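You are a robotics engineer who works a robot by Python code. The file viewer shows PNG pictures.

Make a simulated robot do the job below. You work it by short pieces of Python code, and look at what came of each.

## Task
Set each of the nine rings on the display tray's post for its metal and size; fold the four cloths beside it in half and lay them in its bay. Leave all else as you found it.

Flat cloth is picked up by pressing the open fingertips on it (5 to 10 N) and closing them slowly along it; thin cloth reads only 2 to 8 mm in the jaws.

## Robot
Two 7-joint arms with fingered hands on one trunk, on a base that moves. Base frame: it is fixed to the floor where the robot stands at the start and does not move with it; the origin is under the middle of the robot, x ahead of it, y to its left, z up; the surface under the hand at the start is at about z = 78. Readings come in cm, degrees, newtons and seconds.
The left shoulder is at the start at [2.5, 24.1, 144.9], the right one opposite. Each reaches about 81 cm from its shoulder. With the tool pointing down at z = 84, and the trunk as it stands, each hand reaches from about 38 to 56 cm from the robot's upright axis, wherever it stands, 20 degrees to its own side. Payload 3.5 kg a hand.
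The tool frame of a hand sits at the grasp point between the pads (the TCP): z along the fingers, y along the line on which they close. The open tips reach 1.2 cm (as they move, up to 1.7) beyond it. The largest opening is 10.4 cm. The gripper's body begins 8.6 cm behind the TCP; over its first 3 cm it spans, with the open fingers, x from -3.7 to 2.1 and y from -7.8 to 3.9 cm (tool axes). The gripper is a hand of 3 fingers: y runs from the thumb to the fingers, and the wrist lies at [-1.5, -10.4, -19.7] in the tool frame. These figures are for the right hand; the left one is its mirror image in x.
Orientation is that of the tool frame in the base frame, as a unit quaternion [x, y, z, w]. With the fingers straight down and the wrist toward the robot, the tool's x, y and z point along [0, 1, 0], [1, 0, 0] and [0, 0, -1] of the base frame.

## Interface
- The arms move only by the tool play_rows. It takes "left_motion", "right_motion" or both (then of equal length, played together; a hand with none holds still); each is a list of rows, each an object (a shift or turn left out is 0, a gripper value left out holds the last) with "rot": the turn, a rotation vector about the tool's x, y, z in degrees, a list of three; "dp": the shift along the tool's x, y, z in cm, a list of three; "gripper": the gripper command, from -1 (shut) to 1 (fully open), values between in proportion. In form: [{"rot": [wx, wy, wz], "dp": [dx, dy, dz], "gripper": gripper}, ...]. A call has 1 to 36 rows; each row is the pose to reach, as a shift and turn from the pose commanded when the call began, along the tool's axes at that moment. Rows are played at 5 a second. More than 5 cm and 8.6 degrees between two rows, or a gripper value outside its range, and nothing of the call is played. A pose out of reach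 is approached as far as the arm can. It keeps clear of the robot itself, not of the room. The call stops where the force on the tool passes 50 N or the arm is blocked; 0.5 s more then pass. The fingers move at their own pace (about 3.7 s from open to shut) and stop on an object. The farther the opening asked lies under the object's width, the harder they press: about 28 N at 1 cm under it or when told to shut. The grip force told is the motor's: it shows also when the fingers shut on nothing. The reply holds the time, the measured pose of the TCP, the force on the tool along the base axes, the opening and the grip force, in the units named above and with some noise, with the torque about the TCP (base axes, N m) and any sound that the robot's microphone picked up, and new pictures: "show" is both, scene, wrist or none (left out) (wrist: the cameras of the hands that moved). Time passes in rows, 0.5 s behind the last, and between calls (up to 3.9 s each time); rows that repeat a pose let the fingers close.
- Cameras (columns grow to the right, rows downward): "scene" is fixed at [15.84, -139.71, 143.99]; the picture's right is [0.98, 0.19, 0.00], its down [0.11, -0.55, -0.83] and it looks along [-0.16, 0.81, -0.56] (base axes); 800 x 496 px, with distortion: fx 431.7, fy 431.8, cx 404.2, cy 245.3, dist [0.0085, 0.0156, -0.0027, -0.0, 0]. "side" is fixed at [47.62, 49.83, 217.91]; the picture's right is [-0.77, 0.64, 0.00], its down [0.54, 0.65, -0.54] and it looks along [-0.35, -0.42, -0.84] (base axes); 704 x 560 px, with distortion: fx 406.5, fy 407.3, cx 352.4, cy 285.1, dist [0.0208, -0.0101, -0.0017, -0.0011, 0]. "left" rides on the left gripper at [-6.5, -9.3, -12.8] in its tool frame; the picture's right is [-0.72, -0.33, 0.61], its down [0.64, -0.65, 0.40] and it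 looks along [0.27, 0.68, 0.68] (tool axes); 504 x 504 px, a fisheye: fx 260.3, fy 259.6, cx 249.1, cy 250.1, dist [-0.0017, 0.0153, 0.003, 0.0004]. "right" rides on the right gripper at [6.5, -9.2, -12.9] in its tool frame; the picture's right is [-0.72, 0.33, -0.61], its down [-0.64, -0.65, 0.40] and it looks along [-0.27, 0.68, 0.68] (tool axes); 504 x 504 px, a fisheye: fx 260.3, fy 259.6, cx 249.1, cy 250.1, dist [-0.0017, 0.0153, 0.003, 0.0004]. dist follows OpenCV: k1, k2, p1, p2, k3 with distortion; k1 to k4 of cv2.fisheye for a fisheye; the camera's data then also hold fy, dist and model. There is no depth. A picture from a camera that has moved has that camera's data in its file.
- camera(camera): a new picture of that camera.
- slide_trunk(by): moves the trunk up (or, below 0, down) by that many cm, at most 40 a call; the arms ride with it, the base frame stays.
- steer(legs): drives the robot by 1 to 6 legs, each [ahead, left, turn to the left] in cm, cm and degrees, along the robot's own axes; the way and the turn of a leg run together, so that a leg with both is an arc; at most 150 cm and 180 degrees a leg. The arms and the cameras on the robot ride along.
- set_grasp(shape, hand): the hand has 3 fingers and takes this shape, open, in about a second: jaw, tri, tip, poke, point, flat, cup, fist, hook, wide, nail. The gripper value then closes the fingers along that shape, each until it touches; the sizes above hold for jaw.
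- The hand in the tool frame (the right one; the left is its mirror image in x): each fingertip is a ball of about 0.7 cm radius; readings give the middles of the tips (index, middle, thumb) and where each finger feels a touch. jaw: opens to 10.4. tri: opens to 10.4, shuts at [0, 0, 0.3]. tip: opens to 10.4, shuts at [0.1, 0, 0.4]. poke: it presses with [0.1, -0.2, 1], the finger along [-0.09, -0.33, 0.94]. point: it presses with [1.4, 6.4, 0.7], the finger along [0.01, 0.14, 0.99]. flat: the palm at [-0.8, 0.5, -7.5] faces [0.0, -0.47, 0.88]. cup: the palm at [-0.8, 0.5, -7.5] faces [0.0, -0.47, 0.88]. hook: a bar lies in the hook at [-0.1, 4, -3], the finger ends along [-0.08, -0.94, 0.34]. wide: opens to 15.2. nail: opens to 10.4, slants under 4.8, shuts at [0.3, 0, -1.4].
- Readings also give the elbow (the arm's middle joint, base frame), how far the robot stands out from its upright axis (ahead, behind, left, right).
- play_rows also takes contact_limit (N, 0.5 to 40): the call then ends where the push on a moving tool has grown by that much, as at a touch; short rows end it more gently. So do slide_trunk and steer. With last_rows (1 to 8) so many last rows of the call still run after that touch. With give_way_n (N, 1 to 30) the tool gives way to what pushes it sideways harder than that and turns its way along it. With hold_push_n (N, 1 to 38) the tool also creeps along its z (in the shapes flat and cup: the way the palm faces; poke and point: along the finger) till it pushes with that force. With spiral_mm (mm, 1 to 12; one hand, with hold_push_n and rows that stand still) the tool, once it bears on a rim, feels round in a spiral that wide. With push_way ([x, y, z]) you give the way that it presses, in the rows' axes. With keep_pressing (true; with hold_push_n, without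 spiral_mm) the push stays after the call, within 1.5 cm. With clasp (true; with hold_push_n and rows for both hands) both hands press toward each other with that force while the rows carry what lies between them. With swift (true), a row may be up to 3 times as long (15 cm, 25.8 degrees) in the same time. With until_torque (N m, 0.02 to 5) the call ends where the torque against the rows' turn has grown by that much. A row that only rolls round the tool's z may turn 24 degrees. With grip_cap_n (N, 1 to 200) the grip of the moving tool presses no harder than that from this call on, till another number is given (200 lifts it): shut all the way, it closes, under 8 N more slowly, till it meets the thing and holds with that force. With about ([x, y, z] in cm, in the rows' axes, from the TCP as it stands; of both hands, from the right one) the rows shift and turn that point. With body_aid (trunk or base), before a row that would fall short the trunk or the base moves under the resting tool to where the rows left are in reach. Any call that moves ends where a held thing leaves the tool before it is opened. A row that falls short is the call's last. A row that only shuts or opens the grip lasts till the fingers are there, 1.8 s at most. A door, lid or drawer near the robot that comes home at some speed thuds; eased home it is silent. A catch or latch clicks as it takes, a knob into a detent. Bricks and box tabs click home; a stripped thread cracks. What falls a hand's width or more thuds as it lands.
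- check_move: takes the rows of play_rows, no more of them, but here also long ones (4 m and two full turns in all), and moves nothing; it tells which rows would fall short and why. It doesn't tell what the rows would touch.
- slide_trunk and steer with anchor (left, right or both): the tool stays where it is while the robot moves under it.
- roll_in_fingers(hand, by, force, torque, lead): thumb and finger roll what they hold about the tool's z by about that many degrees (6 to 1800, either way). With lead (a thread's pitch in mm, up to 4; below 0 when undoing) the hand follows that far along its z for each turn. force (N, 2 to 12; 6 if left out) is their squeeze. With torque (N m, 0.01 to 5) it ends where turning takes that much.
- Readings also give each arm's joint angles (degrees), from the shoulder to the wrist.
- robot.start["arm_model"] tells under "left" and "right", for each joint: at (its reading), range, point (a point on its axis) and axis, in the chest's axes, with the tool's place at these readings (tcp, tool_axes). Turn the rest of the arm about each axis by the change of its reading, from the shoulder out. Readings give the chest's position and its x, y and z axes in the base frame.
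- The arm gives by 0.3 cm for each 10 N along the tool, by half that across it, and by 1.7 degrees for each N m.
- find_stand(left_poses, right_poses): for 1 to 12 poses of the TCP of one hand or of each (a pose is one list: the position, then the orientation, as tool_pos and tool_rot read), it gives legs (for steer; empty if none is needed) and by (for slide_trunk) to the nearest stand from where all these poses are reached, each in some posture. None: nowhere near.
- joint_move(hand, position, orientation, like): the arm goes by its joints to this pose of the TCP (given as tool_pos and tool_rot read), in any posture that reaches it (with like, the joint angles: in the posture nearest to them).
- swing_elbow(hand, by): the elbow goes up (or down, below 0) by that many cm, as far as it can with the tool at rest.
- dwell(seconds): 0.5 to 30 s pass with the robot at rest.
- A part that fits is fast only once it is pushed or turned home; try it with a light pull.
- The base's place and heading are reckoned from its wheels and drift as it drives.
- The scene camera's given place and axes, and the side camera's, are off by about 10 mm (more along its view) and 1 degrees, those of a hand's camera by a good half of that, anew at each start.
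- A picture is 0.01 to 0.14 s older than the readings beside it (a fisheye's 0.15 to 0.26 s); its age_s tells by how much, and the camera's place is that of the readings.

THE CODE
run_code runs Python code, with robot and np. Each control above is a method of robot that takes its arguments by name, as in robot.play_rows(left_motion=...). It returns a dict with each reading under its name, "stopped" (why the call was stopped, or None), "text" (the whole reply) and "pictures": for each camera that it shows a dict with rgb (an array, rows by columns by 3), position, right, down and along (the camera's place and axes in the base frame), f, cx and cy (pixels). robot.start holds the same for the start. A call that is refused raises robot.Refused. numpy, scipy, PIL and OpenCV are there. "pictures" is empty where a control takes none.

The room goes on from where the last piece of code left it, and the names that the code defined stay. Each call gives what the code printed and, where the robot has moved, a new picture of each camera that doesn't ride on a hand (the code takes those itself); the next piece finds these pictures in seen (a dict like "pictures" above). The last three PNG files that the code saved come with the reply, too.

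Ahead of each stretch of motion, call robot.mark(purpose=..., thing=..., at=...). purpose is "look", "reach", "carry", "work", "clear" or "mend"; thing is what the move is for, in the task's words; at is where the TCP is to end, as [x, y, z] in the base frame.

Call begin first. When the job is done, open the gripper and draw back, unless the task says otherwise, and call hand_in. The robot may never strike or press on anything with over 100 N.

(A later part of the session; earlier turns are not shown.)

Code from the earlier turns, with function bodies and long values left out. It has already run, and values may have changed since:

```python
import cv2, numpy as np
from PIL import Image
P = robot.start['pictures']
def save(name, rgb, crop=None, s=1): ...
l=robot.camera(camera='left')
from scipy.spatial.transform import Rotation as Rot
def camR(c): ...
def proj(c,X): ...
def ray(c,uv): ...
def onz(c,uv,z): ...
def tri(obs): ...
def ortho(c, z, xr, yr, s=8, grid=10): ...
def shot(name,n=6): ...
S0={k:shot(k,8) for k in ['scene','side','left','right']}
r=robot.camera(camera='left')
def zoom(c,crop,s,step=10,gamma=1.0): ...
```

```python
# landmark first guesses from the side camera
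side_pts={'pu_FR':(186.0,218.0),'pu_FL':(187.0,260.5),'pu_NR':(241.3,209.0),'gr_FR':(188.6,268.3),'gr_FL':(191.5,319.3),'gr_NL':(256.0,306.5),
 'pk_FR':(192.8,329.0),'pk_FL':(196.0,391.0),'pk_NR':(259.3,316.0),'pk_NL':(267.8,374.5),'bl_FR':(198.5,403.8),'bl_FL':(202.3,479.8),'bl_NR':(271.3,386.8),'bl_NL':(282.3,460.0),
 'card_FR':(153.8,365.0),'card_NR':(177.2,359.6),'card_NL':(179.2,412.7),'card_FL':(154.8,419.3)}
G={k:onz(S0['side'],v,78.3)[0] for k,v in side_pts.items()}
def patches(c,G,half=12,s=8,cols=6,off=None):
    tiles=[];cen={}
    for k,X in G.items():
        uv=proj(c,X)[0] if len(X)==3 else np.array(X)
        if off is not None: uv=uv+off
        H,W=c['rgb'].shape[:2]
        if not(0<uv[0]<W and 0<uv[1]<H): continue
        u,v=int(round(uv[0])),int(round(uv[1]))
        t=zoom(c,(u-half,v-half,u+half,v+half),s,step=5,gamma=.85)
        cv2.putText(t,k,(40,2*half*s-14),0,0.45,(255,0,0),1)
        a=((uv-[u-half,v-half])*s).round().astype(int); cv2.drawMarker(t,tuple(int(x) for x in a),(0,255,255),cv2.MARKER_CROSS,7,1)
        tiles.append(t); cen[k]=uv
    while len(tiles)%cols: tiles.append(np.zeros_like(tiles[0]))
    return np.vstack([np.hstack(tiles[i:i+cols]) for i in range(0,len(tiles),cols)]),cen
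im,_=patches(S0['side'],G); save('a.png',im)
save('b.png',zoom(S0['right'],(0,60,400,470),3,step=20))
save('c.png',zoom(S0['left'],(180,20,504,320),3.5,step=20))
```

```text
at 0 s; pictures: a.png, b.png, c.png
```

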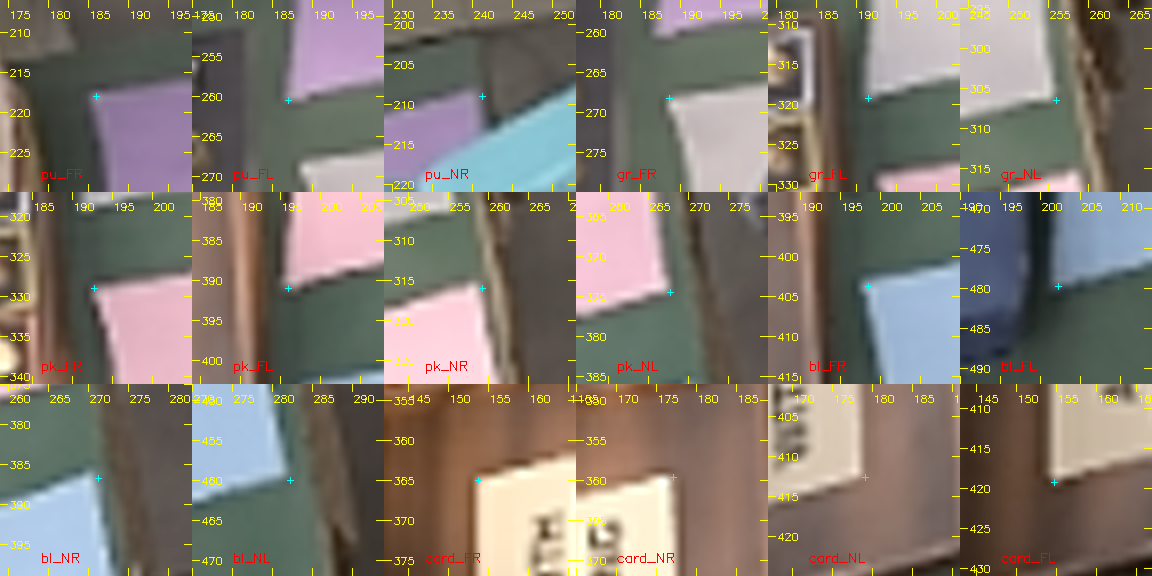

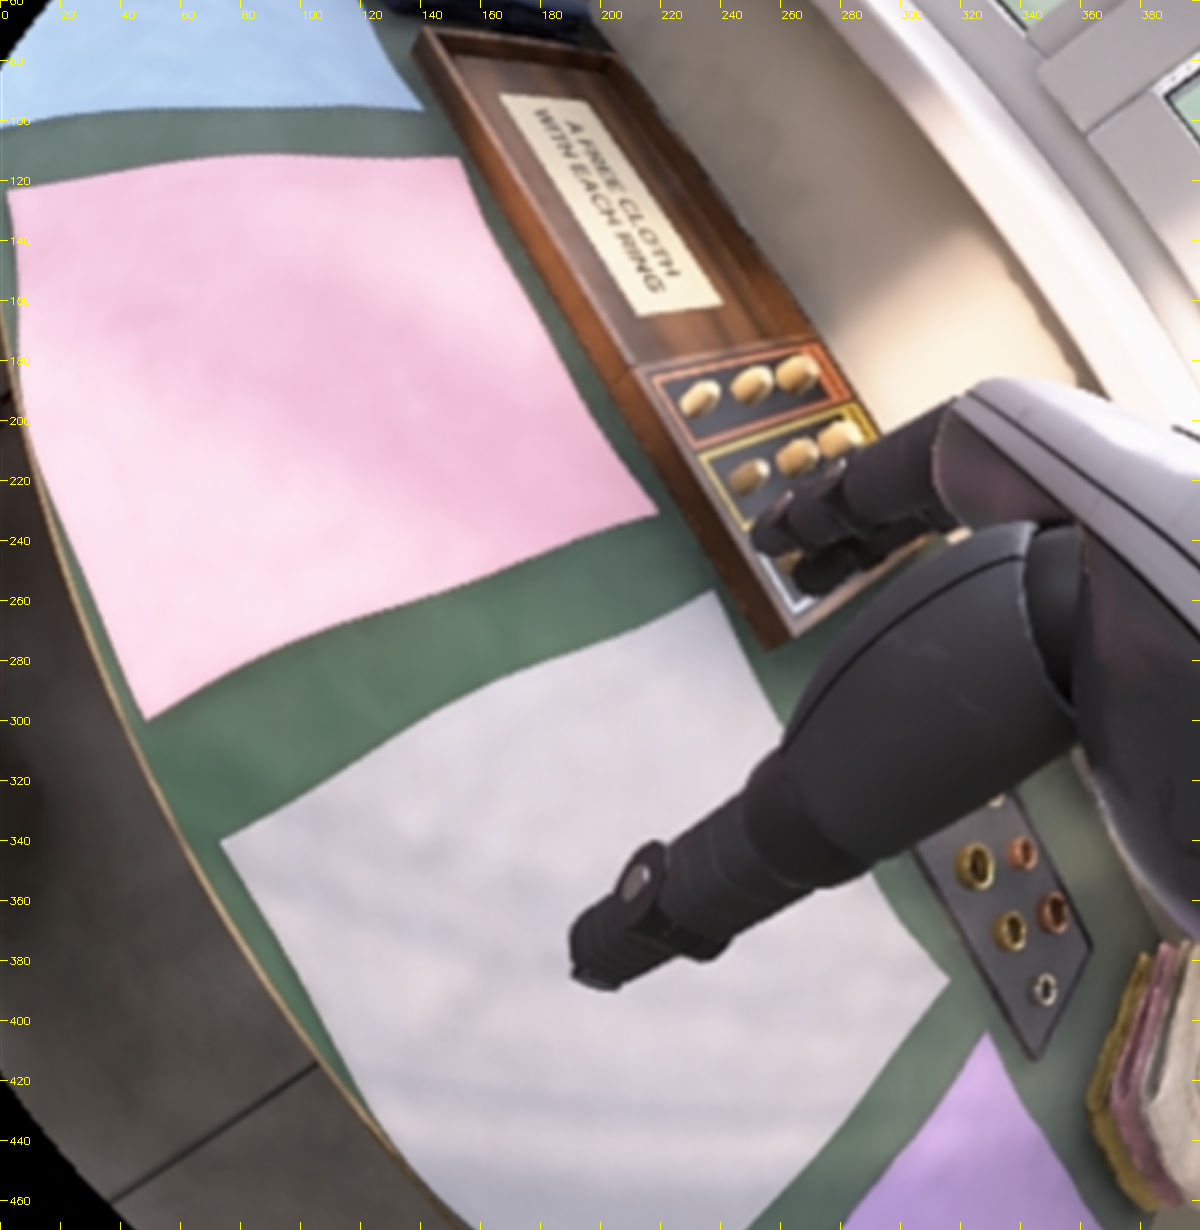

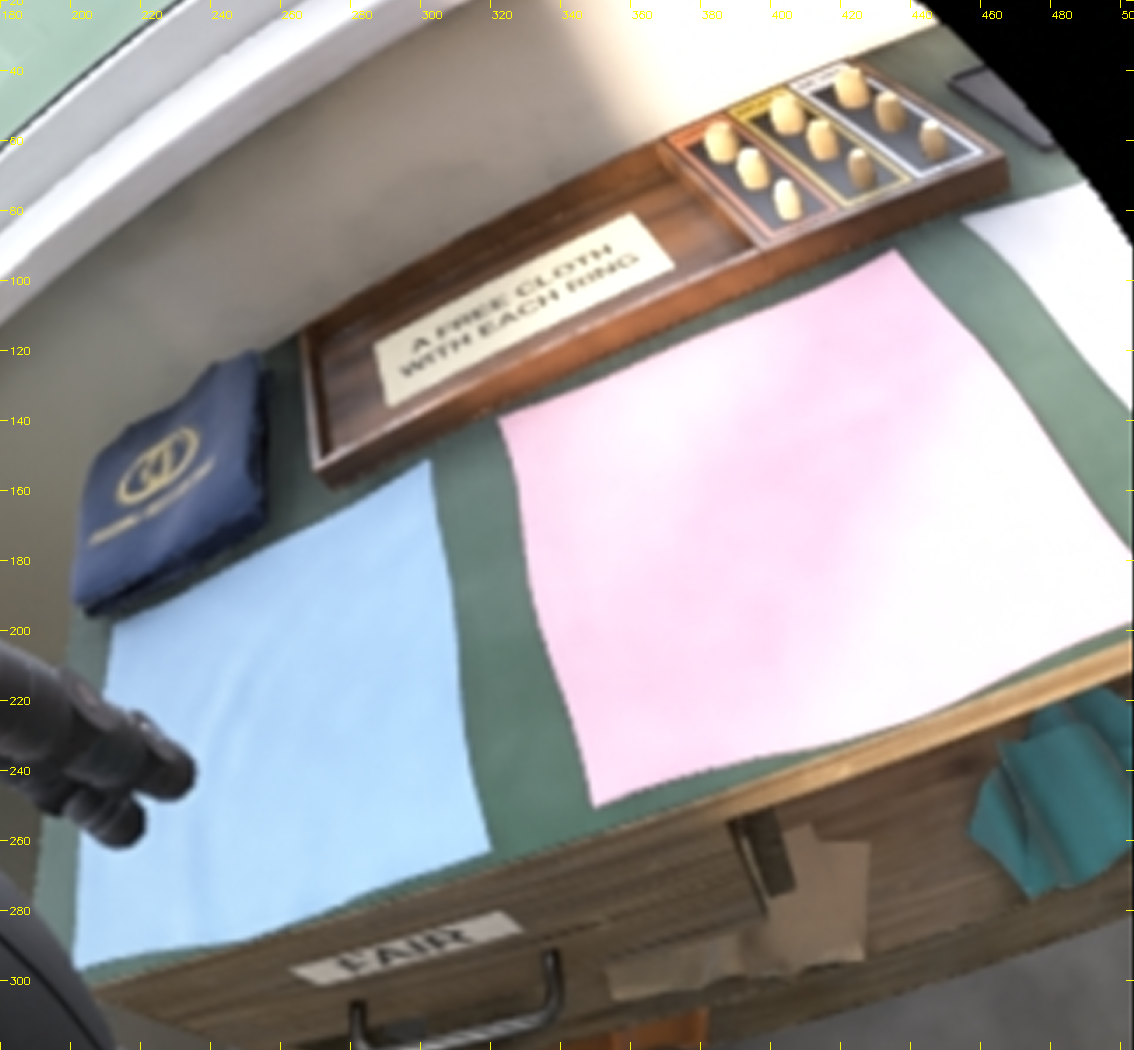

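```python
from scipy.optimize import least_squares
def Z(x0,y0,s,d): return {k:(x0+v[0]/s,y0+v[1]/s) for k,v in d.items()}
o_right=Z(0,60,3,dict(pk_NL=(7,190),pk_FL=(459,157),pk_FR=(658,512),pk_NR=(146,721),gr_NL=(219,843),gr_FL=(714,590),gr_FR=(950,980),pu_FL=(986,1031),bl_FR=(425,111),
   card_NL=(499,93),card_FL=(584,100),card_FR=(724,304),card_NR=(637,316),T_NR=(795,638),T_NL=(411,48),
   r_bL=(976,865),r_bM=(1011,931),r_sS=(1046,990),r_cS=(1022,853),r_cL=(1054,913)))
o_left=Z(180,20,3.5,dict(bl_FR=(430,459),bl_NR=(491,850),bl_NL=(75,971),pk_FL=(497,418),pk_FR=(894,249),pk_NL=(593,808),gr_FL=(962,219),
   card_FL=(373,346),card_NL=(387,407),card_FR=(633,212),card_NR=(676,265),T_NR=(1007,157),T_NL=(314,471)))
o_scene=Z(605,190,8,dict(bl_FR=(322,208),pk_FL=(305,263),pk_FR=(110,603),gr_FL=(82,680),card_NL=(520,233),card_FL=(782,302),card_FR=(690,585),card_NR=(408,490),T_NR=(97,707),T_FR=(815,966),T_NL=(425,95),T_FL=(985,240)))
o_scene.update(Z(570,285,8,dict(gr_FR=(90,403),pu_FL=(45,525),r_cM=(486,183),r_bS=(429,284),r_bL=(371,394),r_bM=(308,514),r_sS=(240,639),r_sL=(655,315),r_sM=(601,425),r_cS=(546,549),r_cL=(486,678))))
o_scene.update(dict(pu_FR=(521.8,446.3),pu_NR=(398.7,367.8),pu_NL=(467,298.3),gr_NL=(520.7,238.8),gr_NR=(474.5,287.3),pk_NR=(525.3,230.8)))
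o_side=dict(pu_FR=(185.7,217.7),pu_FL=(186.7,260.7),pu_NR=(240.7,208.4),gr_FR=(188.2,268.1),gr_FL=(191.2,319.4),gr_NL=(255.6,306.3),pk_FR=(192.5,328.9),pk_FL=(195.5,391),pk_NR=(258.7,315.4),pk_NL=(267.3,374.2),
   bl_FR=(197.9,403.2),bl_FL=(201.7,480),bl_NR=(270.8,386),bl_NL=(281.7,459.3),card_FR=(153.5,365),card_NR=(176.9,359.2),card_NL=(179,412.6),card_FL=(154.3,419.1))
o_side.update(Z(125,240,8,dict(r_sS=(390,137),r_bM=(390,214),r_bL=(388,292),r_bS=(390,371),r_cM=(390,455),r_cL=(297,194),r_cS=(296,270),r_sM=(292,350),r_sL=(289,426),T_NR=(490,546),T_FR=(103,630))))
OBS0=dict(right=o_right,left=o_left,scene=o_scene,side=o_side)
def adj(c,p):
    c=dict(c); R=Rot.from_rotvec(np.radians(p[3:6])).as_matrix()@camR(c)
    c['position']=np.asarray(c['position'])+camR(c).T@np.asarray(p[:3]); c['right'],c['down'],c['along']=R; return c
names=sorted({k for o in OBS0.values() for k in o})
def zgrp(k): return 0 if k[:2] in('pu','gr','pk','bl') else 1 if k[:4]=='card' else 2 if k[0]=='T' else 3
X0=[]
for k in names:
    cam=[c for c in OBS0 if k in OBS0[c]][0]; X0.append(onz(S0[cam],OBS0[cam][k],79)[0][:2])
cams=list(OBS0)
def res(p):
    r=[]; zs=p[24:28]; XY=p[28:].reshape(-1,2)
    for i,cn in enumerate(cams):
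        q=p[6*i:6*i+6]; c=adj(S0[cn],q); sg=.45 if cn in('left','right') else .8
        r+=list(q[:3]/sg)+list(q[3:]/sg)
        for k,uv in OBS0[cn].items():
            r+=list((proj(c,[*XY[names.index(k)],zs[zgrp(k)]])[0]-uv)/.5)
    r.append((zs[0]-78.2)/.6)
    return np.array(r)
s=least_squares(res,np.r_[np.zeros(24),78.2,78.6,80.5,79.2,np.ravel(X0)],loss='soft_l1')
p=s.x; print('cost',s.cost,len(s.fun)); print('z',p[24:28])
C0={}
for i,cn in enumerate(cams): print(cn,p[6*i:6*i+6]); C0[cn]=adj(S0[cn],p[6*i:6*i+6])
camfix={cn:p[6*i:6*i+6].copy() for i,cn in enumerate(cams)}
L0={k:np.r_[p[28:].reshape(-1,2)[i],p[24+zgrp(k)]] for i,k in enumerate(names)}
for k in names: print(k,L0[k],[ (cn,np.round(proj(C0[cn],L0[k])[0]-OBS0[cn][k],1)) for cn in cams if k in OBS0[cn]])
```

```text
cost 42.370051336517925 207
z [78.14 78.53 80.22 79.17]
right [-0.07 -0.09 -0.52  0.12 -0.2   0.43]
left [ 0.29 -0.15  0.55  0.57 -0.16  0.31]
scene [-0.89 -0.26  0.16  1.17  0.63  1.08]
side [-0.62 -0.07 -0.35 -0.33  0.12  0.26]
T_FL [ 82.5  -18.66  80.22] [('scene', array([-0., -0.]))]
T_FR [ 64.06 -60.15  80.22] [('scene', array([-0., -0.])), ('side', array([-0.1, -0. ]))]
T_NL [ 65.94 -11.92  80.22] [('right', array([ 3.2, -6.8])), ('left', array([0.1, 0.3])), ('scene', array([-0.7,  0.4]))]
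T_NR [ 47.67 -52.84  80.22] [('right', array([-0.6,  0.1])), ('left', array([ 0. , -0.2])), ('scene', array([0.4, 0.1])), ('side', array([-0. , -0.3]))]
bl_FL [72.44  5.2  78.14] [('side', array([ 0., -0.]))]
bl_FR [ 62.03 -17.39  78.14] [('right', array([-0.2, -0.2])), ('left', array([ 0. , -0.2])), ('scene', array([ 0. , -0.1])), ('side', array([-0.1, -0.1]))]
bl_NL [49.87 16.01 78.14] [('left', array([-0.1,  0. ])), ('side', array([-0.1, -0.1]))]
bl_NR [39.44 -6.51 78.14] [('left', array([0.1, 0.1])), ('side', array([-0.2,  0.2]))]
card_FL [ 75.82 -21.47  78.53] [('right', array([-0. ,  0.3])), ('left', array([-0.1, -0.3])), ('scene', array([-0.3, -0.1])), ('side', array([-0.1,  0.4]))]
card_FR [ 67.65 -39.9   78.53] [('right', array([-0. ,  0.2])), ('left', array([-0.3, -0.1])), ('scene', array([ 0.1, -0.4])), ('side', array([ 0.1, -0.3]))]
card_NL [ 68.47 -18.32  78.53] [('right', array([-0.6,  0.2])), ('left', array([0.3, 0.1])), ('scene', array([ 0.5, -0.2])), ('side', array([-0.2,  0.1]))]
card_NR [ 60.25 -36.6   78.53] [('right', array([ 0.3, -0.1])), ('left', array([-0. ,  0.3])), ('scene', array([-0.2,  0.1])), ('side', array([-0.1, -0. ]))]
gr_FL [ 48.47 -48.77  78.14] [('right', array([-0.4,  0.1])), ('left', array([-0.2, -0.1])), ('scene', array([0.2, 0.1])), ('side', array([-0.1, -0.6]))]
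gr_FR [ 38.04 -71.37  78.14] [('right', array([-0.2, -0.1])), ('scene', array([-0. ,  0.5])), ('side', array([0.2, 0.2]))]
gr_NL [ 25.85 -37.86  78.14] [('right', array([ 0.2, -0.3])), ('scene', array([-0.9,  0.1])), ('side', array([ 0.4, -0.6]))]
gr_NR [ 15.43 -60.83  78.14] [('scene', array([-0.,  0.]))]
pk_FL [ 60.65 -21.74  78.14] [('right', array([-0.2,  0.1])), ('left', array([0.1, 0.3])), ('scene', array([0.5, 0.2])), ('side', array([-0.1, -0. ]))]
pk_FR [ 50.03 -44.32  78.14] [('right', array([0.4, 0. ])), ('left', array([0. , 0.2])), ('scene', array([ 0.1, -0.3])), ('side', array([0.3, 0.1]))]
pk_NL [ 37.94 -10.89  78.14] [('right', array([-0.2,  0.1])), ('left', array([-0.1, -0.3])), ('side', array([0.1, 0.2]))]
pk_NR [ 27.37 -33.47  78.14] [('right', array([-0., -0.])), ('scene', array([0. , 0.2])), ('side', array([ 0. , -0.1]))]
pu_FL [ 36.48 -75.7   78.14] [('right', array([ 0.2, -0.4])), ('scene', array([-0.1, -0.1])), ('side', array([ 0.3, -0.7]))]
pu_FR [ 25.91 -98.31  78.14] [('scene', array([-0.1, -0.1])), ('side', array([-0.7, -0.2]))]
pu_NL [ 14.07 -65.04  78.14] [('scene', array([0., 0.]))]
pu_NR [  3.26 -87.42  78.14] [('scene', array([-0. , -0.1])), ('side', array([-0.3, -0.3]))]
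r_bL [ 44.74 -70.35  79.17] [('right', array([0.1, 0.2])), ('scene', array([ 0.2, -0.1])), ('side', array([0.3, 0.3]))]
r_bM [ 42.48 -74.89  79.17] [('right', array([0.4, 0.1])), ('scene', array([ 0. , -0.1])), ('side', array([0.1, 0.2]))]
r_bS [ 46.89 -65.94  79.17] [('scene', array([-0. ,  0.1])), ('side', array([0.1, 0.1]))]
r_cL [ 45.65 -79.25  79.17] [('right', array([ 0.3, -0. ])), ('scene', array([-0. , -0.1])), ('side', array([0. , 0.1]))]
r_cM [ 49.15 -61.46  79.17] [('scene', array([-0. , -0.1])), ('side', array([-0.1, -0.1]))]
r_cS [ 47.88 -74.76  79.17] [('right', array([0.6, 0. ])), ('scene', array([-0.1, -0.3])), ('side', array([-0.1,  0.2]))]
r_sL [ 52.35 -65.91  79.17] [('scene', array([-0.1,  0.3])), ('side', array([0. , 0.5]))]
r_sM [ 50.12 -70.26  79.17] [('scene', array([0. , 0.1])), ('side', array([0.1, 0.1]))]
r_sS [ 40.26 -79.43  79.17] [('right', array([-0.6,  0.1])), ('scene', array([0.1, 0.4])), ('side', array([0.1, 0.4]))]
at 0 s; pictures: none, as the robot has not moved
```

```python
TH=np.radians(-25.2)
RB=Rot.from_rotvec([0,0,TH]).as_matrix()   # bench -> base
def toB(X): return np.asarray(X,float)@RB
def frB(U): return np.asarray(U,float)@RB.T
for k in names: print(k,toB(L0[k]))
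def orthoB(c,z,ur,vr,s=8,grid=10,gamma=1):
    us=np.arange(ur[1],ur[0],-1/s); vs=np.arange(vr[1],vr[0],-1/s)
    V,U=np.meshgrid(vs,us)
    uv=proj(c,frB(np.c_[U.ravel(),V.ravel(),np.full(U.size,z)])).astype(np.float32)
    im=cv2.remap(c['rgb'],uv[:,0].reshape(U.shape),uv[:,1].reshape(U.shape),cv2.INTER_CUBIC)
    if gamma!=1: im=(255*(im/255.)**gamma).astype(np.uint8)
    if grid:
        for x in np.arange(np.ceil(ur[0]/grid)*grid,ur[1],grid):
            r=int(round((ur[1]-x)*s)); im[r:r+1,::5]=(255,255,0); cv2.putText(im,'%g'%x,(2,r-2),0,0.4,(255,0,0),1)
        for y in np.arange(np.ceil(vr[0]/grid)*grid,vr[1],grid):
            k=int(round((vr[1]-y)*s)); im[::5,k:k+1]=(255,255,0); cv2.putText(im,'%g'%y,(k+2,12),0,0.4,(255,0,0),1)
    return im
# post tops
ps=Z(605,190,8,dict(cS=(305,472),cM=(470,522),cL=(642,580),bS=(266,547),bM=(438,600),bL=(614,660),sS=(227,626),sM=(400,684),sL=(585,746)))
pl=Z(180,20,3.5,dict(cS=(783,182),cM=(748,151),cL=(718,124),bS=(857,151),bM=(818,123),bL=(784,96),sS=(930,122),sM=(887,94),sL=(848,70)))
pr=Z(0,60,3,dict(cS=(711,389),cM=(763,374),cL=(808,364),bS=(761,466),bM=(809,448)))
for k in ps:
    ob=[(C0['scene'],ps[k]),(C0['left'],pl[k])]+([(C0['right'],pr[k])] if k in pr else [])
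    X,e=tri(ob); print(k,toB(X),e)
print('sill',[ (toB(X),e) for X,e in [tri([(C0['scene'],(709,379)),(C0['side'],(124,214))])]])
print('sill',[ (toB(X),e) for X,e in [tri([(C0['scene'],(764,116)),(C0['left'],(117,163))])]])
save('a.png',orthoB(C0['side'],0,(-60,90),(-110,110),4.5))
save('b.png',orthoB(C0['side'],78.2,(25,95),(-90,50),8))
```

```text
T_FL [82.6  18.25 80.22]
T_FR [ 83.57 -27.15  80.22]
T_NL [64.74 17.29 80.22]
T_NR [ 65.63 -27.51  80.22]
bl_FL [63.33 35.55 78.14]
bl_FR [63.53 10.68 78.14]
bl_NL [38.31 35.72 78.14]
bl_NR [38.46 10.91 78.14]
card_FL [77.74 12.86 78.53]
card_FR [78.2  -7.3  78.53]
card_NL [69.75 12.57 78.53]
card_NR [70.1  -7.46 78.53]
gr_FL [ 64.62 -23.49  78.14]
gr_FR [ 64.81 -48.38  78.14]
gr_NL [ 39.51 -23.25  78.14]
gr_NR [ 39.86 -48.48  78.14]
pk_FL [64.14  6.15 78.14]
pk_FR [ 64.14 -18.8   78.14]
pk_NL [38.97  6.3  78.14]
pk_NR [ 39.02 -18.63  78.14]
pu_FL [ 65.24 -52.96  78.14]
pu_FR [ 65.3  -77.92  78.14]
pu_NL [ 40.43 -52.86  78.14]
pu_NR [ 40.17 -77.71  78.14]
r_bL [ 70.44 -44.61  79.17]
r_bM [ 70.33 -49.68  79.17]
r_bS [ 70.5  -39.7   79.17]
r_cL [ 75.05 -52.27  79.17]
r_cM [ 70.65 -34.68  79.17]
r_cS [ 75.16 -47.26  79.17]
r_sL [ 75.43 -37.35  79.17]
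r_sM [ 75.26 -42.23  79.17]
r_sS [ 70.25 -54.73  79.17]
cS [ 67.59 -14.75  82.34] [array([ 0.1, -0.1]), array([0.5, 0.5]), array([ 0.4, -0.4])]
cM [ 72.13 -14.61  82.41] [array([ 0. , -0.2]), array([0.2, 0.5]), array([ 0.6, -0.1])]
cL [ 76.74 -14.6   82.41] [array([ 0.1, -0.4]), array([0.1, 0.6]), array([0.7, 0.2])]
bS [ 67.67 -19.48  82.37] [array([ 0.5, -0.4]), array([0.4, 0.5]), array([0.2, 0.2])]
bM [ 72.24 -19.37  82.35] [array([-0., -0.]), array([0.3, 0.3]), array([ 0.4, -0.3])]
bL [ 76.85 -19.43  82.46] [array([ 0.3, -0.2]), array([0.3, 0.2])]
sS [ 67.78 -24.33  82.4 ] [array([ 0.5, -0.3]), array([0.6, 0.4])]
sM [ 72.33 -24.22  82.42] [array([ 0.5, -0.3]), array([0.5, 0.3])]
sL [ 76.96 -24.12  82.44] [array([ 0.3, -0.2]), array([0.3, 0.2])]
sill [(array([ 82.88, -66.23,  97.06]), [array([-0.4, -0.1]), array([-0.1, -0. ])])]
sill [(array([80.87, 62.28, 97.49]), [array([ 0. , -0.2]), array([ 0.2, -0. ])])]
at 0 s; pictures: a.png, b.png
```

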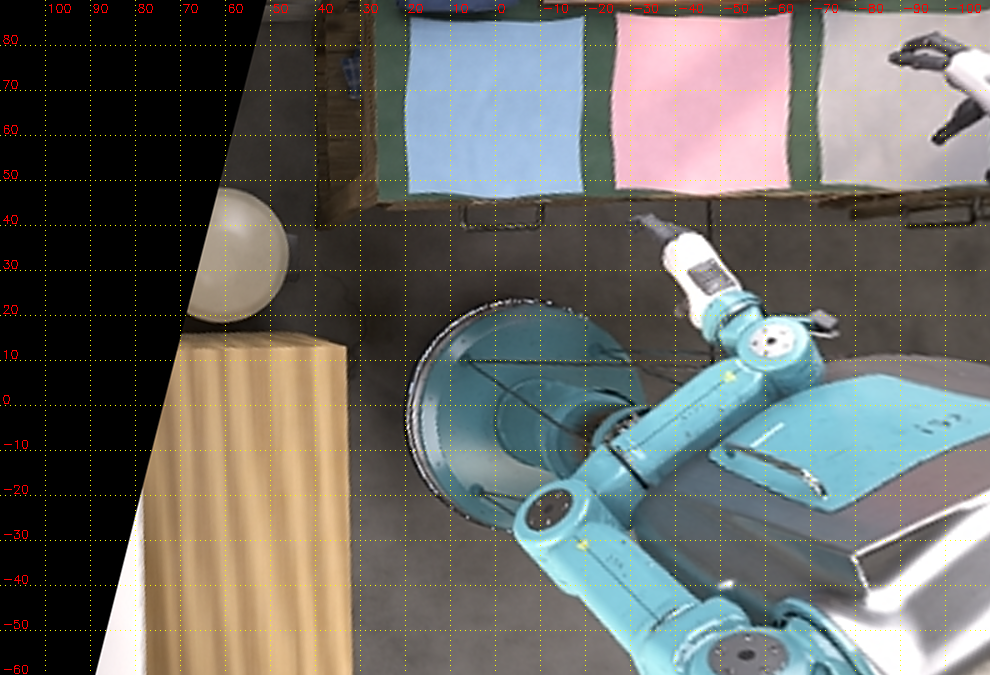

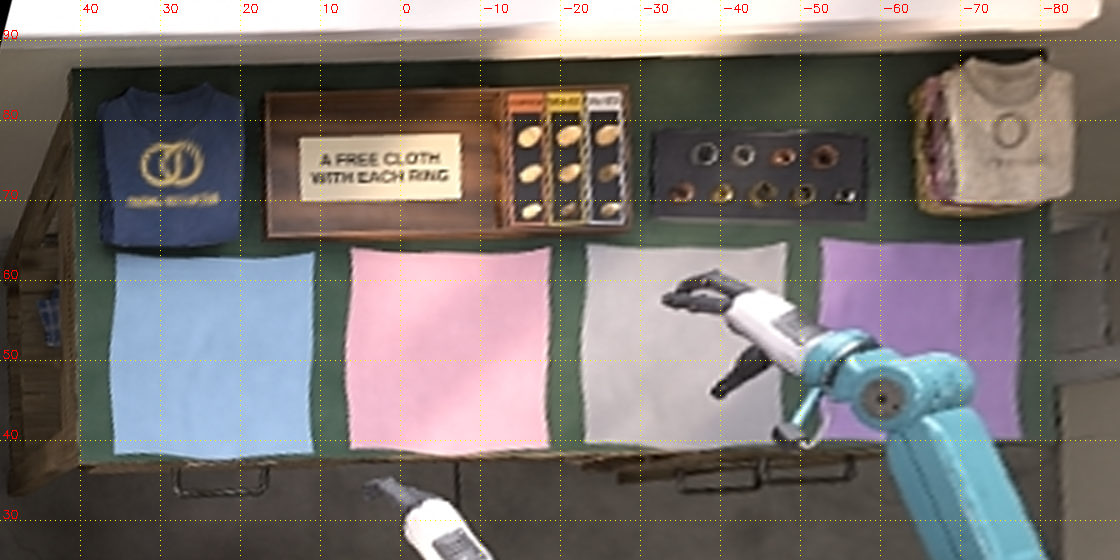

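```python
TH=np.radians(-24.2); RB=Rot.from_rotvec([0,0,TH]).as_matrix()
for k in names: print(k,toB(L0[k]))
posts0={}
for k in ps:
    ob=[(C0['scene'],ps[k]),(C0['left'],pl[k])]+([(C0['right'],pr[k])] if k in pr else [])
    posts0[k]=toB(tri(ob)[0]); print(k,posts0[k])
print('sill',toB(tri([(C0['scene'],(709,379)),(C0['side'],(124,214))])[0]),toB(tri([(C0['scene'],(764,116)),(C0['left'],(117,163))])[0]))
R0=np.array([[0,1,0],[1,0,0],[0,0,-1.]]).T
def Rdown(yaw=0,pitch=0,roll=0):
    # yaw about vertical relative to the bench; pitch>0: fingers lean forward (away from the robot)
    return RB@Rot.from_rotvec([0,0,np.radians(yaw)]).as_matrix()@Rot.from_rotvec([0,-np.radians(pitch),0]).as_matrix()@Rot.from_rotvec([np.radians(roll),0,0]).as_matrix()@R0
def pose(U,R): return [float(x) for x in np.r_[frB(U),Rot.from_matrix(R).as_quat()]]
for yaw in (0,20,-20):
    rp=[pose(U,Rdown(yaw)) for U in [(76,-53.6,78),(71,-56,78),(71,-36,78),(77,-16,80),(77,-16,86),(68,-16,80),(77.4,-25.5,86),(76,-53.6,86)]]
    r=robot.find_stand(right_poses=rp); print(yaw,r['text'])
```

```text
T_FL [82.9  16.8  80.22]
T_FR [ 83.09 -28.61  80.22]
T_NL [65.03 16.15 80.22]
T_NR [ 65.14 -28.65  80.22]
bl_FL [63.94 34.44 78.14]
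bl_FR [63.71  9.57 78.14]
bl_NL [38.93 35.05 78.14]
bl_NR [38.64 10.23 78.14]
card_FL [77.96 11.5  78.53]
card_FR [78.06 -8.66 78.53]
card_NL [69.96 11.36 78.53]
card_NR [69.96 -8.68 78.53]
gr_FL [ 64.2  -24.61  78.14]
gr_FR [ 63.96 -49.51  78.14]
gr_NL [ 39.09 -23.94  78.14]
gr_NR [ 39.01 -49.16  78.14]
pk_FL [64.23  5.03 78.14]
pk_FR [ 63.81 -19.92  78.14]
pk_NL [39.07  5.62 78.14]
pk_NR [ 38.69 -19.31  78.14]
pu_FL [ 64.31 -54.09  78.14]
pu_FR [ 63.93 -79.05  78.14]
pu_NL [ 39.5  -53.56  78.14]
pu_NR [ 38.81 -78.4   78.14]
r_bL [ 69.65 -45.83  79.17]
r_bM [ 69.45 -50.9   79.17]
r_bS [ 69.8  -40.93  79.17]
r_cL [ 74.13 -53.57  79.17]
r_cM [ 70.03 -35.91  79.17]
r_cS [ 74.32 -48.56  79.17]
r_sL [ 74.76 -38.66  79.17]
r_sM [ 74.51 -43.54  79.17]
r_sS [ 69.29 -55.94  79.17]
cS [ 67.33 -15.93  82.34]
cM [ 71.87 -15.87  82.41]
cL [ 76.47 -15.94  82.41]
bS [ 67.32 -20.66  82.37]
bM [ 71.89 -20.63  82.35]
bL [ 76.5  -20.77  82.46]
sS [ 67.35 -25.51  82.4 ]
sM [ 71.9  -25.48  82.42]
sL [ 76.52 -25.46  82.44]
sill [ 81.72 -67.67  97.06] [81.95 60.86 97.49]
0 legs: [[7.5, -15.0, 0.0]]
by: -30.0
20 legs: [[7.5, -15.0, 0.0]]
by: -40.0
-20 legs: [[7.5, -7.5, 0.0]]
by: -40.0
at 0 s; pictures: scene, side
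```

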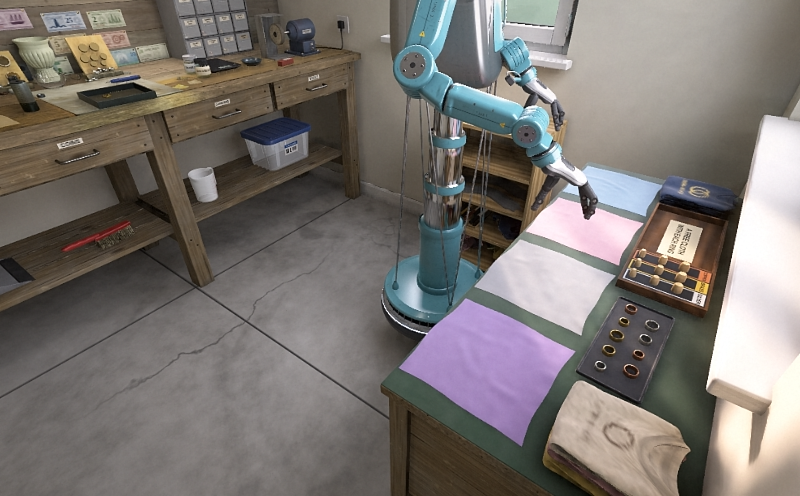

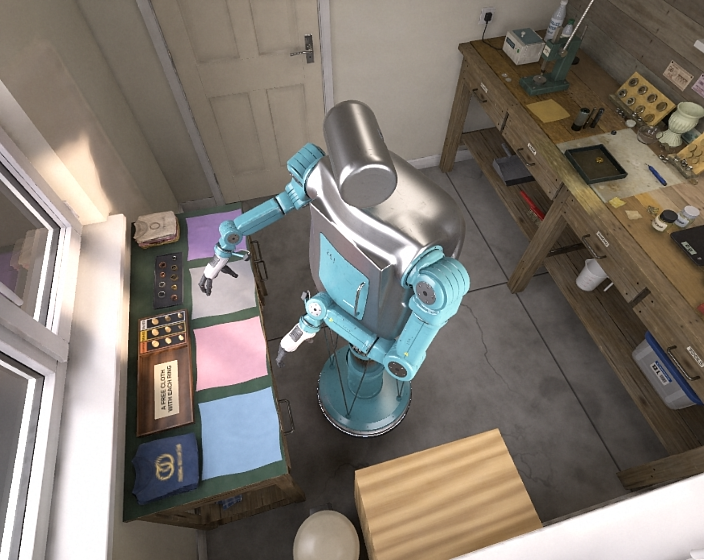

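```python
save('a.png',zoom(S0['side'],(215,190,345,520),3.5,step=20,gamma=.55))
save('b.png',zoom(S0['left'],(180,190,504,504),3.3,step=20,gamma=.6))
save('c.png',zoom(S0['scene'],(340,200,560,496),3.6,step=20,gamma=.6))
AM=robot.start['arm_model']
def fk(hand,q):
    m=AM[hand]; R=np.eye(3); t=np.zeros(3); pts=[]
    for i in range(7):
        a=np.array(m['axis'][i]); a=a/np.linalg.norm(a); p=np.array(m['point'][i])
        pts.append(R@p+t)
        Ri=Rot.from_rotvec(a*np.radians(q[i]-m['at'][i])).as_matrix()
        t=R@(p-Ri@p)+t; R=R@Ri
    return R@np.array(m['tcp'])+t, R@np.array(m['tool_axes']).T, pts
def ik(hand,P,Rt,q0=None):
    m=AM[hand]; lo,hi=np.array(m['range']).T
    q0=np.clip(np.array(m['at'] if q0 is None else q0,float),lo+1,hi-1)
    def f(q):
        p,R,_=fk(hand,q); return np.r_[p-P,Rot.from_matrix(R@Rt.T).as_rotvec()*30,(q-q0)*.002]
    s=least_squares(f,q0,bounds=(lo,hi)); return s.x,np.linalg.norm(s.fun[:6])
def tochest(U,R,stand):
    u0,v0,hd,zc=stand   # bench coordinates, heading relative to the bench
    Rc=RB@Rot.from_rotvec([0,0,np.radians(hd)]).as_matrix()
    return Rc.T@(frB(U)-frB([u0,v0,zc]))-[.5,0,0], Rc.T@R
for stand in [(8,-15,24.2,115),(10,-14,24.2,115),(8,-14,24.2,110),(10,-12,12,112),(10,-15,24.2,120)]:
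    print(stand)
    for U in [(74.2,-53.6,78),(69.3,-56,78),(76.5,-16,80),(67.3,-25.5,80)]:
        q,e=ik('right',*tochest(U,Rdown(0),stand)); print('  ',U,q.round(0),round(e,2))
```

```text
(8, -15, 24.2, 115)
   (74.2, -53.6, 78) [ 13.  46.  15.  71.  39. -61.   0.] 0.0
   (69.3, -56, 78) [ -3.  48.  24.  82.  44. -62.   2.] 0.0
   (76.5, -16, 80) [ 41.   6.  -6.  66.  -8. -74.  27.] 0.0
   (67.3, -25.5, 80) [ 18.  13.   2. 103.  -1. -87.  22.] 0.0
(10, -14, 24.2, 115)
   (74.2, -53.6, 78) [  6.  47.  18.  76.  41. -62.   1.] 0.0
   (69.3, -56, 78) [ -9.  47.  29.  86.  45. -62.   2.] 0.0
   (76.5, -16, 80) [ 37.   6.  -5.  75.  -8. -77.  26.] 0.0
   (67.3, -25.5, 80) [ 14.  13.   3. 108.  -1. -88.  21.] 0.0
(8, -14, 24.2, 110)
   (74.2, -53.6, 78) [ 13.  51.  16.  75.  43. -67.   2.] 0.0
   (69.3, -56, 78) [ -5.  53.  27.  86.  48. -67.   4.] 0.0
   (76.5, -16, 80) [ 44.   8.  -6.  73.  -5. -82.  25.] 0.0
   (67.3, -25.5, 80) [ 22.  17.   1. 108.   3. -95.  22.] 0.0
(10, -12, 12, 112)
   (74.2, -53.6, 78) [ 34.  38.   4.  63.  34. -66.  -8.] 0.0
   (69.3, -56, 78) [ 20.  44.   9.  76.  41. -68.  -5.] 0.0
   (76.5, -16, 80) [ 48.  -2. -11.  60.  -7. -74.  24.] 0.0
   (67.3, -25.5, 80) [ 26.   7.  -6.  99.  -1. -89.  17.] 0.0
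(10, -15, 24.2, 120)
   (74.2, -53.6, 78) [  8.  43.  16.  69.  38. -55.  -1.] 0.0
   (69.3, -56, 78) [ -7.  43.  24.  80.  42. -56.  -0.] 0.0
   (76.5, -16, 80) [ 35.   4.  -4.  66. -11. -68.  28.] 0.0
   (67.3, -25.5, 80) [ 11.   9.   4. 102.  -5. -79.  21.] 0.0
at 0 s; pictures: a.png, b.png, c.png
```

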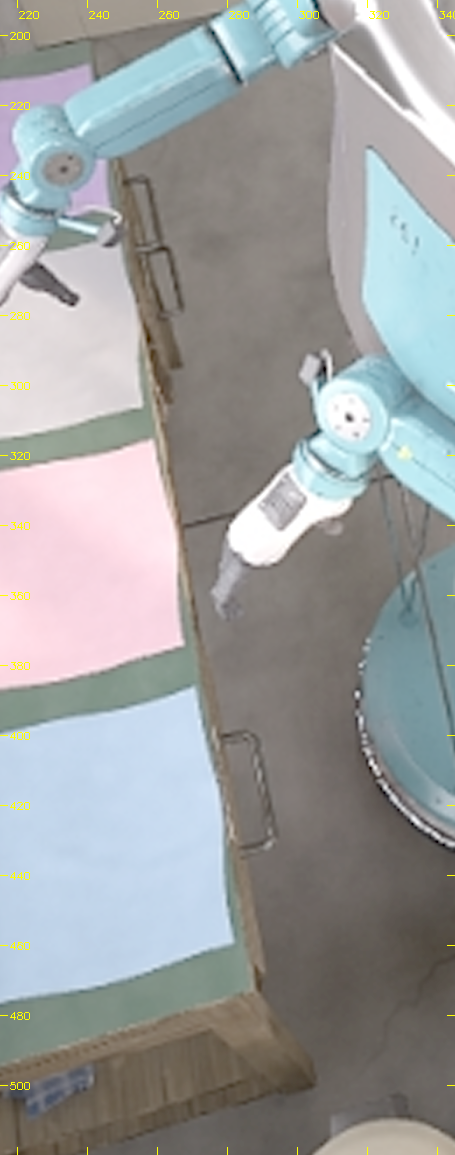

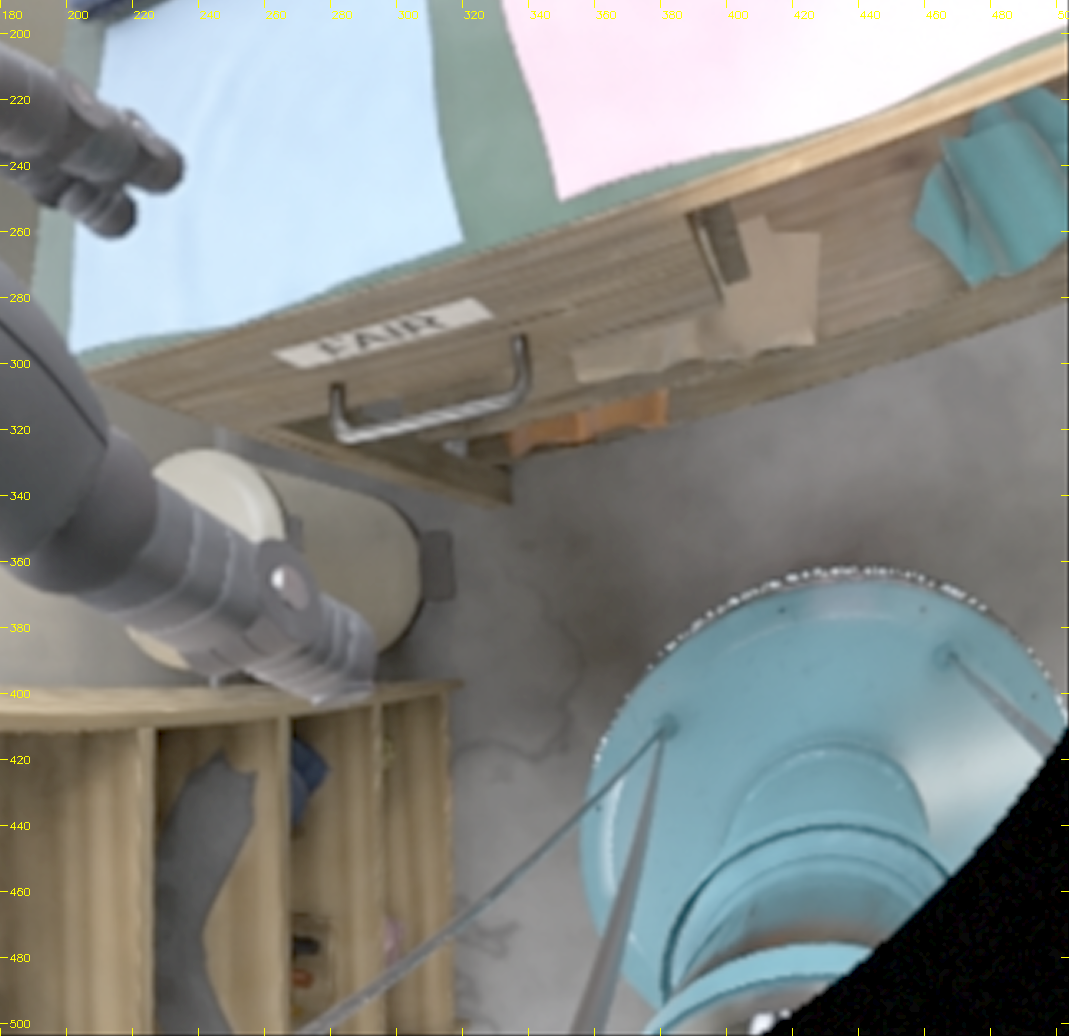

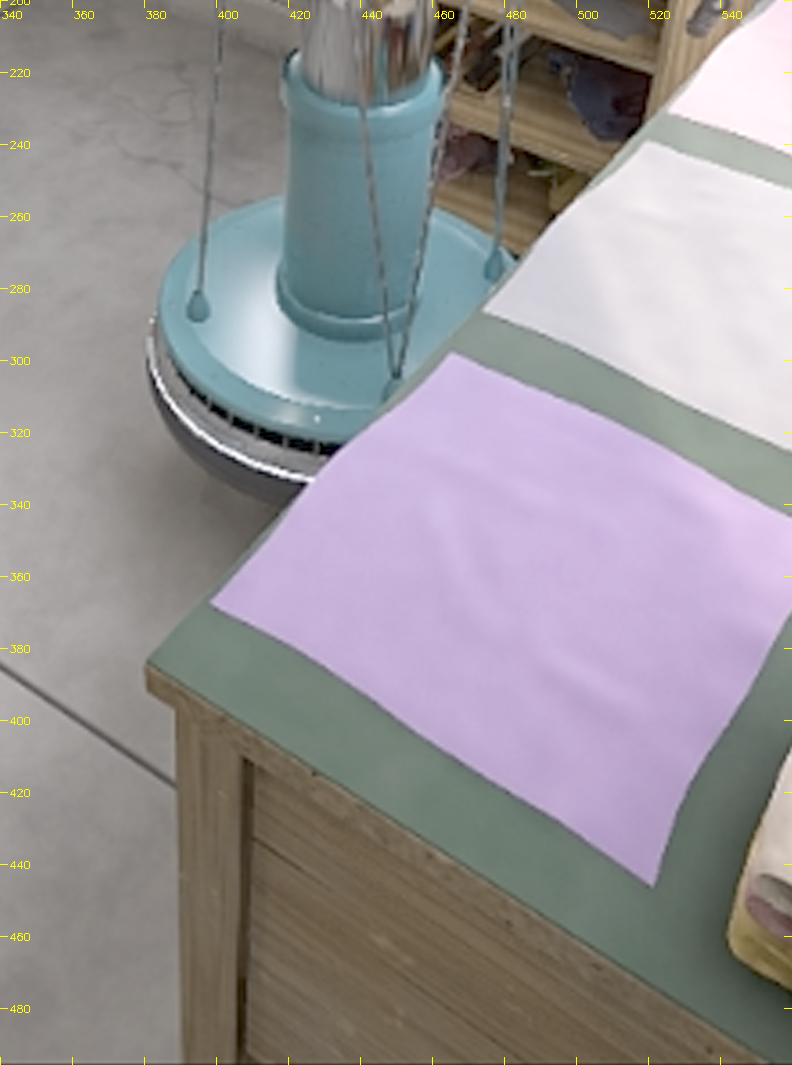

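```python
for zc in (125,120,116):
    for hand,Pp in (('left',[28.1,-3.6,97.8]),('right',[32.9,-45.5,92.5])):
        q,e=ik(hand,np.array(Pp)-[.5,0,zc],R0); print(zc,hand,q.round(0),round(e,2),fk(hand,q)[2][3]+[0,0,zc])
for stand in [(7,-14,24.2,120),(7,-14,24.2,116)]:
    print(stand)
    for U in [(74.2,-53.6,78),(69.3,-56,78),(76.5,-16,80),(76.5,-16,87),(67.3,-25.5,80)]:
        q,e=ik('right',*tochest(U,Rdown(0),stand)); print('  ',U,q.round(0),round(e,2),fk('right',q)[2][3][2]+stand[3])
for stand,pit in [((7,3,0,116),0),((9,3,0,116),0),((7,3,0,116),15),((7,3,0,116),25)]:
    print(stand,pit)
    for U in [(51.5,-7,79),(51.5,-7,94),(66,-7,94),(79,-7,80)]:
        q,e=ik('right',*tochest(U,Rdown(0,pit),stand)); print('  ',U,q.round(0),round(e,2),fk('right',q)[2][3][2]+stand[3])
# fingertip check in the hand cameras
st=robot.start
ims=[]
for h in ('left','right'):
    Rt=Rot.from_quat(st[h+'_tool_rot']).as_matrix(); T=np.array(st[h+'_tool_pos'])
    im=zoom(S0[h],(160,200,340,420),4,step=20,gamma=.6)
    for tp in st[h+'_fingertips']:
        X=T+Rt@np.array(tp)
        for c,col in ((S0[h],(255,0,0)),(C0[h],(0,255,0))):
            uv=(proj(c,X)[0]-[160,200])*4; rad=260*.7/np.linalg.norm(X-c['position'])*4
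            cv2.circle(im,tuple(int(round(x)) for x in uv),int(rad),col,1)
    ims.append(im)
save('a.png',np.hstack(ims))
```

```text
125 left [   5.  -16.  -58.  127.  -39. -115.   32.] 0.0 [ 6.06 13.32 96.96]
125 right [-25.  42.  33. 122.  51. -73.   1.] 0.0 [ -4.89 -45.29 104.52]
120 left [   2.  -23.  -56.  130.  -47. -115.   22.] 1.71 [ 4.73 10.06 93.26]
120 right [-23.  46.  38. 126.  56. -80.   5.] 0.0 [ -3.63 -46.9  100.91]
116 left [   3.  -23.  -58.  134.  -48. -115.   20.] 4.59 [ 5.03 10.03 89.31]
116 right [-20.  50.  41. 128.  60. -86.   8.] 0.0 [ -2.26 -48.25  98.27]
(7, -14, 24.2, 120)
   (74.2, -53.6, 78) [ 18.  43.  12.  57.  40. -53.  -8.] 0.0 100.41742367593515
   (69.3, -56, 78) [  1.  46.  20.  70.  44. -54.  -5.] 0.0 99.62971566493235
   (76.5, -16, 80) [ 41.   6.  -5.  56.  -8. -63.  28.] 0.0 99.34291652638589
   (76.5, -16, 87) [ 44.   8.  -6.  66.  -6. -76.  26.] 0.0 100.29270238389586
   (67.3, -25.5, 80) [ 16.  12.   4.  95.  -2. -76.  20.] 0.0 92.3718967524214
(7, -14, 24.2, 116)
   (74.2, -53.6, 78) [ 17.  46.  13.  64.  40. -59.  -4.] 0.0 97.23889228042577
   (69.3, -56, 78) [ -0.  48.  22.  76.  45. -59.  -1.] 0.0 96.78620271226197
   (76.5, -16, 80) [ 42.   7.  -5.  62.  -7. -71.  26.] 0.0 95.71508108020605
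   (76.5, -16, 87) [ 46.   9.  -6.  70.  -5. -82.  25.] 0.0 97.41105336929797
   (67.3, -25.5, 80) [ 18.  14.   3. 100.  -0. -84.  21.] 0.0 89.0802062285719
(7, 3, 0, 116) 0
   (51.5, -7, 79) [  8.  -9. -17. 110. -16. -84.  13.] 0.0 87.08944801022275
   (51.5, -7, 94) [  37.    9.  -34.  120.    9. -115.   38.] 0.01 93.6165456757406
   (66, -7, 94) [ 49.  -6. -16.  81.  -3. -94.  17.] 0.0 98.32180380042992
   (79, -7, 80) [ 68. -10. -18.  11.   2. -41.  20.] 3.75 107.68698657844882
(9, 3, 0, 116) 0
   (51.5, -7, 79) [  5. -10. -18. 114. -18. -85.  12.] 0.0 86.74167503461184
   (51.5, -7, 94) [  43.   18.  -43.  124.   19. -115.   51.] 0.01 95.94853743456855
   (66, -7, 94) [ 46.  -6. -17.  88.  -3. -98.  17.] 0.0 97.0177533083187
   (79, -7, 80) [ 68. -10. -18.  11.   1. -42.  20.] 2.08 107.61453986141701
(7, 3, 0, 116) 15
   (51.5, -7, 79) [ -5. -18. -13. 115. -23. -60.   4.] 0.0 87.337719355816
   (51.5, -7, 94) [ 15. -13. -21. 129. -23. -96.   8.] 0.0 88.45589332812051
   (66, -7, 94) [ 36.  -9. -15.  95. -13. -82.  14.] 0.0 93.79676669818662
   (79, -7, 80) [ 65. -10. -20.  12. -11. -27.  32.] 0.76 105.80682092510035
(7, 3, 0, 116) 25
   (51.5, -7, 79) [-13. -23.  -9. 115. -23. -42.  -3.] 0.0 88.49317600643192
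   (51.5, -7, 94) [  4. -18. -21. 133. -27. -78.   2.] 0.0 87.78822946812905
   (66, -7, 94) [ 28. -13. -12. 100. -19. -70.  10.] 0.0 91.52164284588335
   (79, -7, 80) [ 53. -11.  -7.  27. -33. -23.  36.] 0.01 100.6750444470979
at 0 s; pictures: a.png
```

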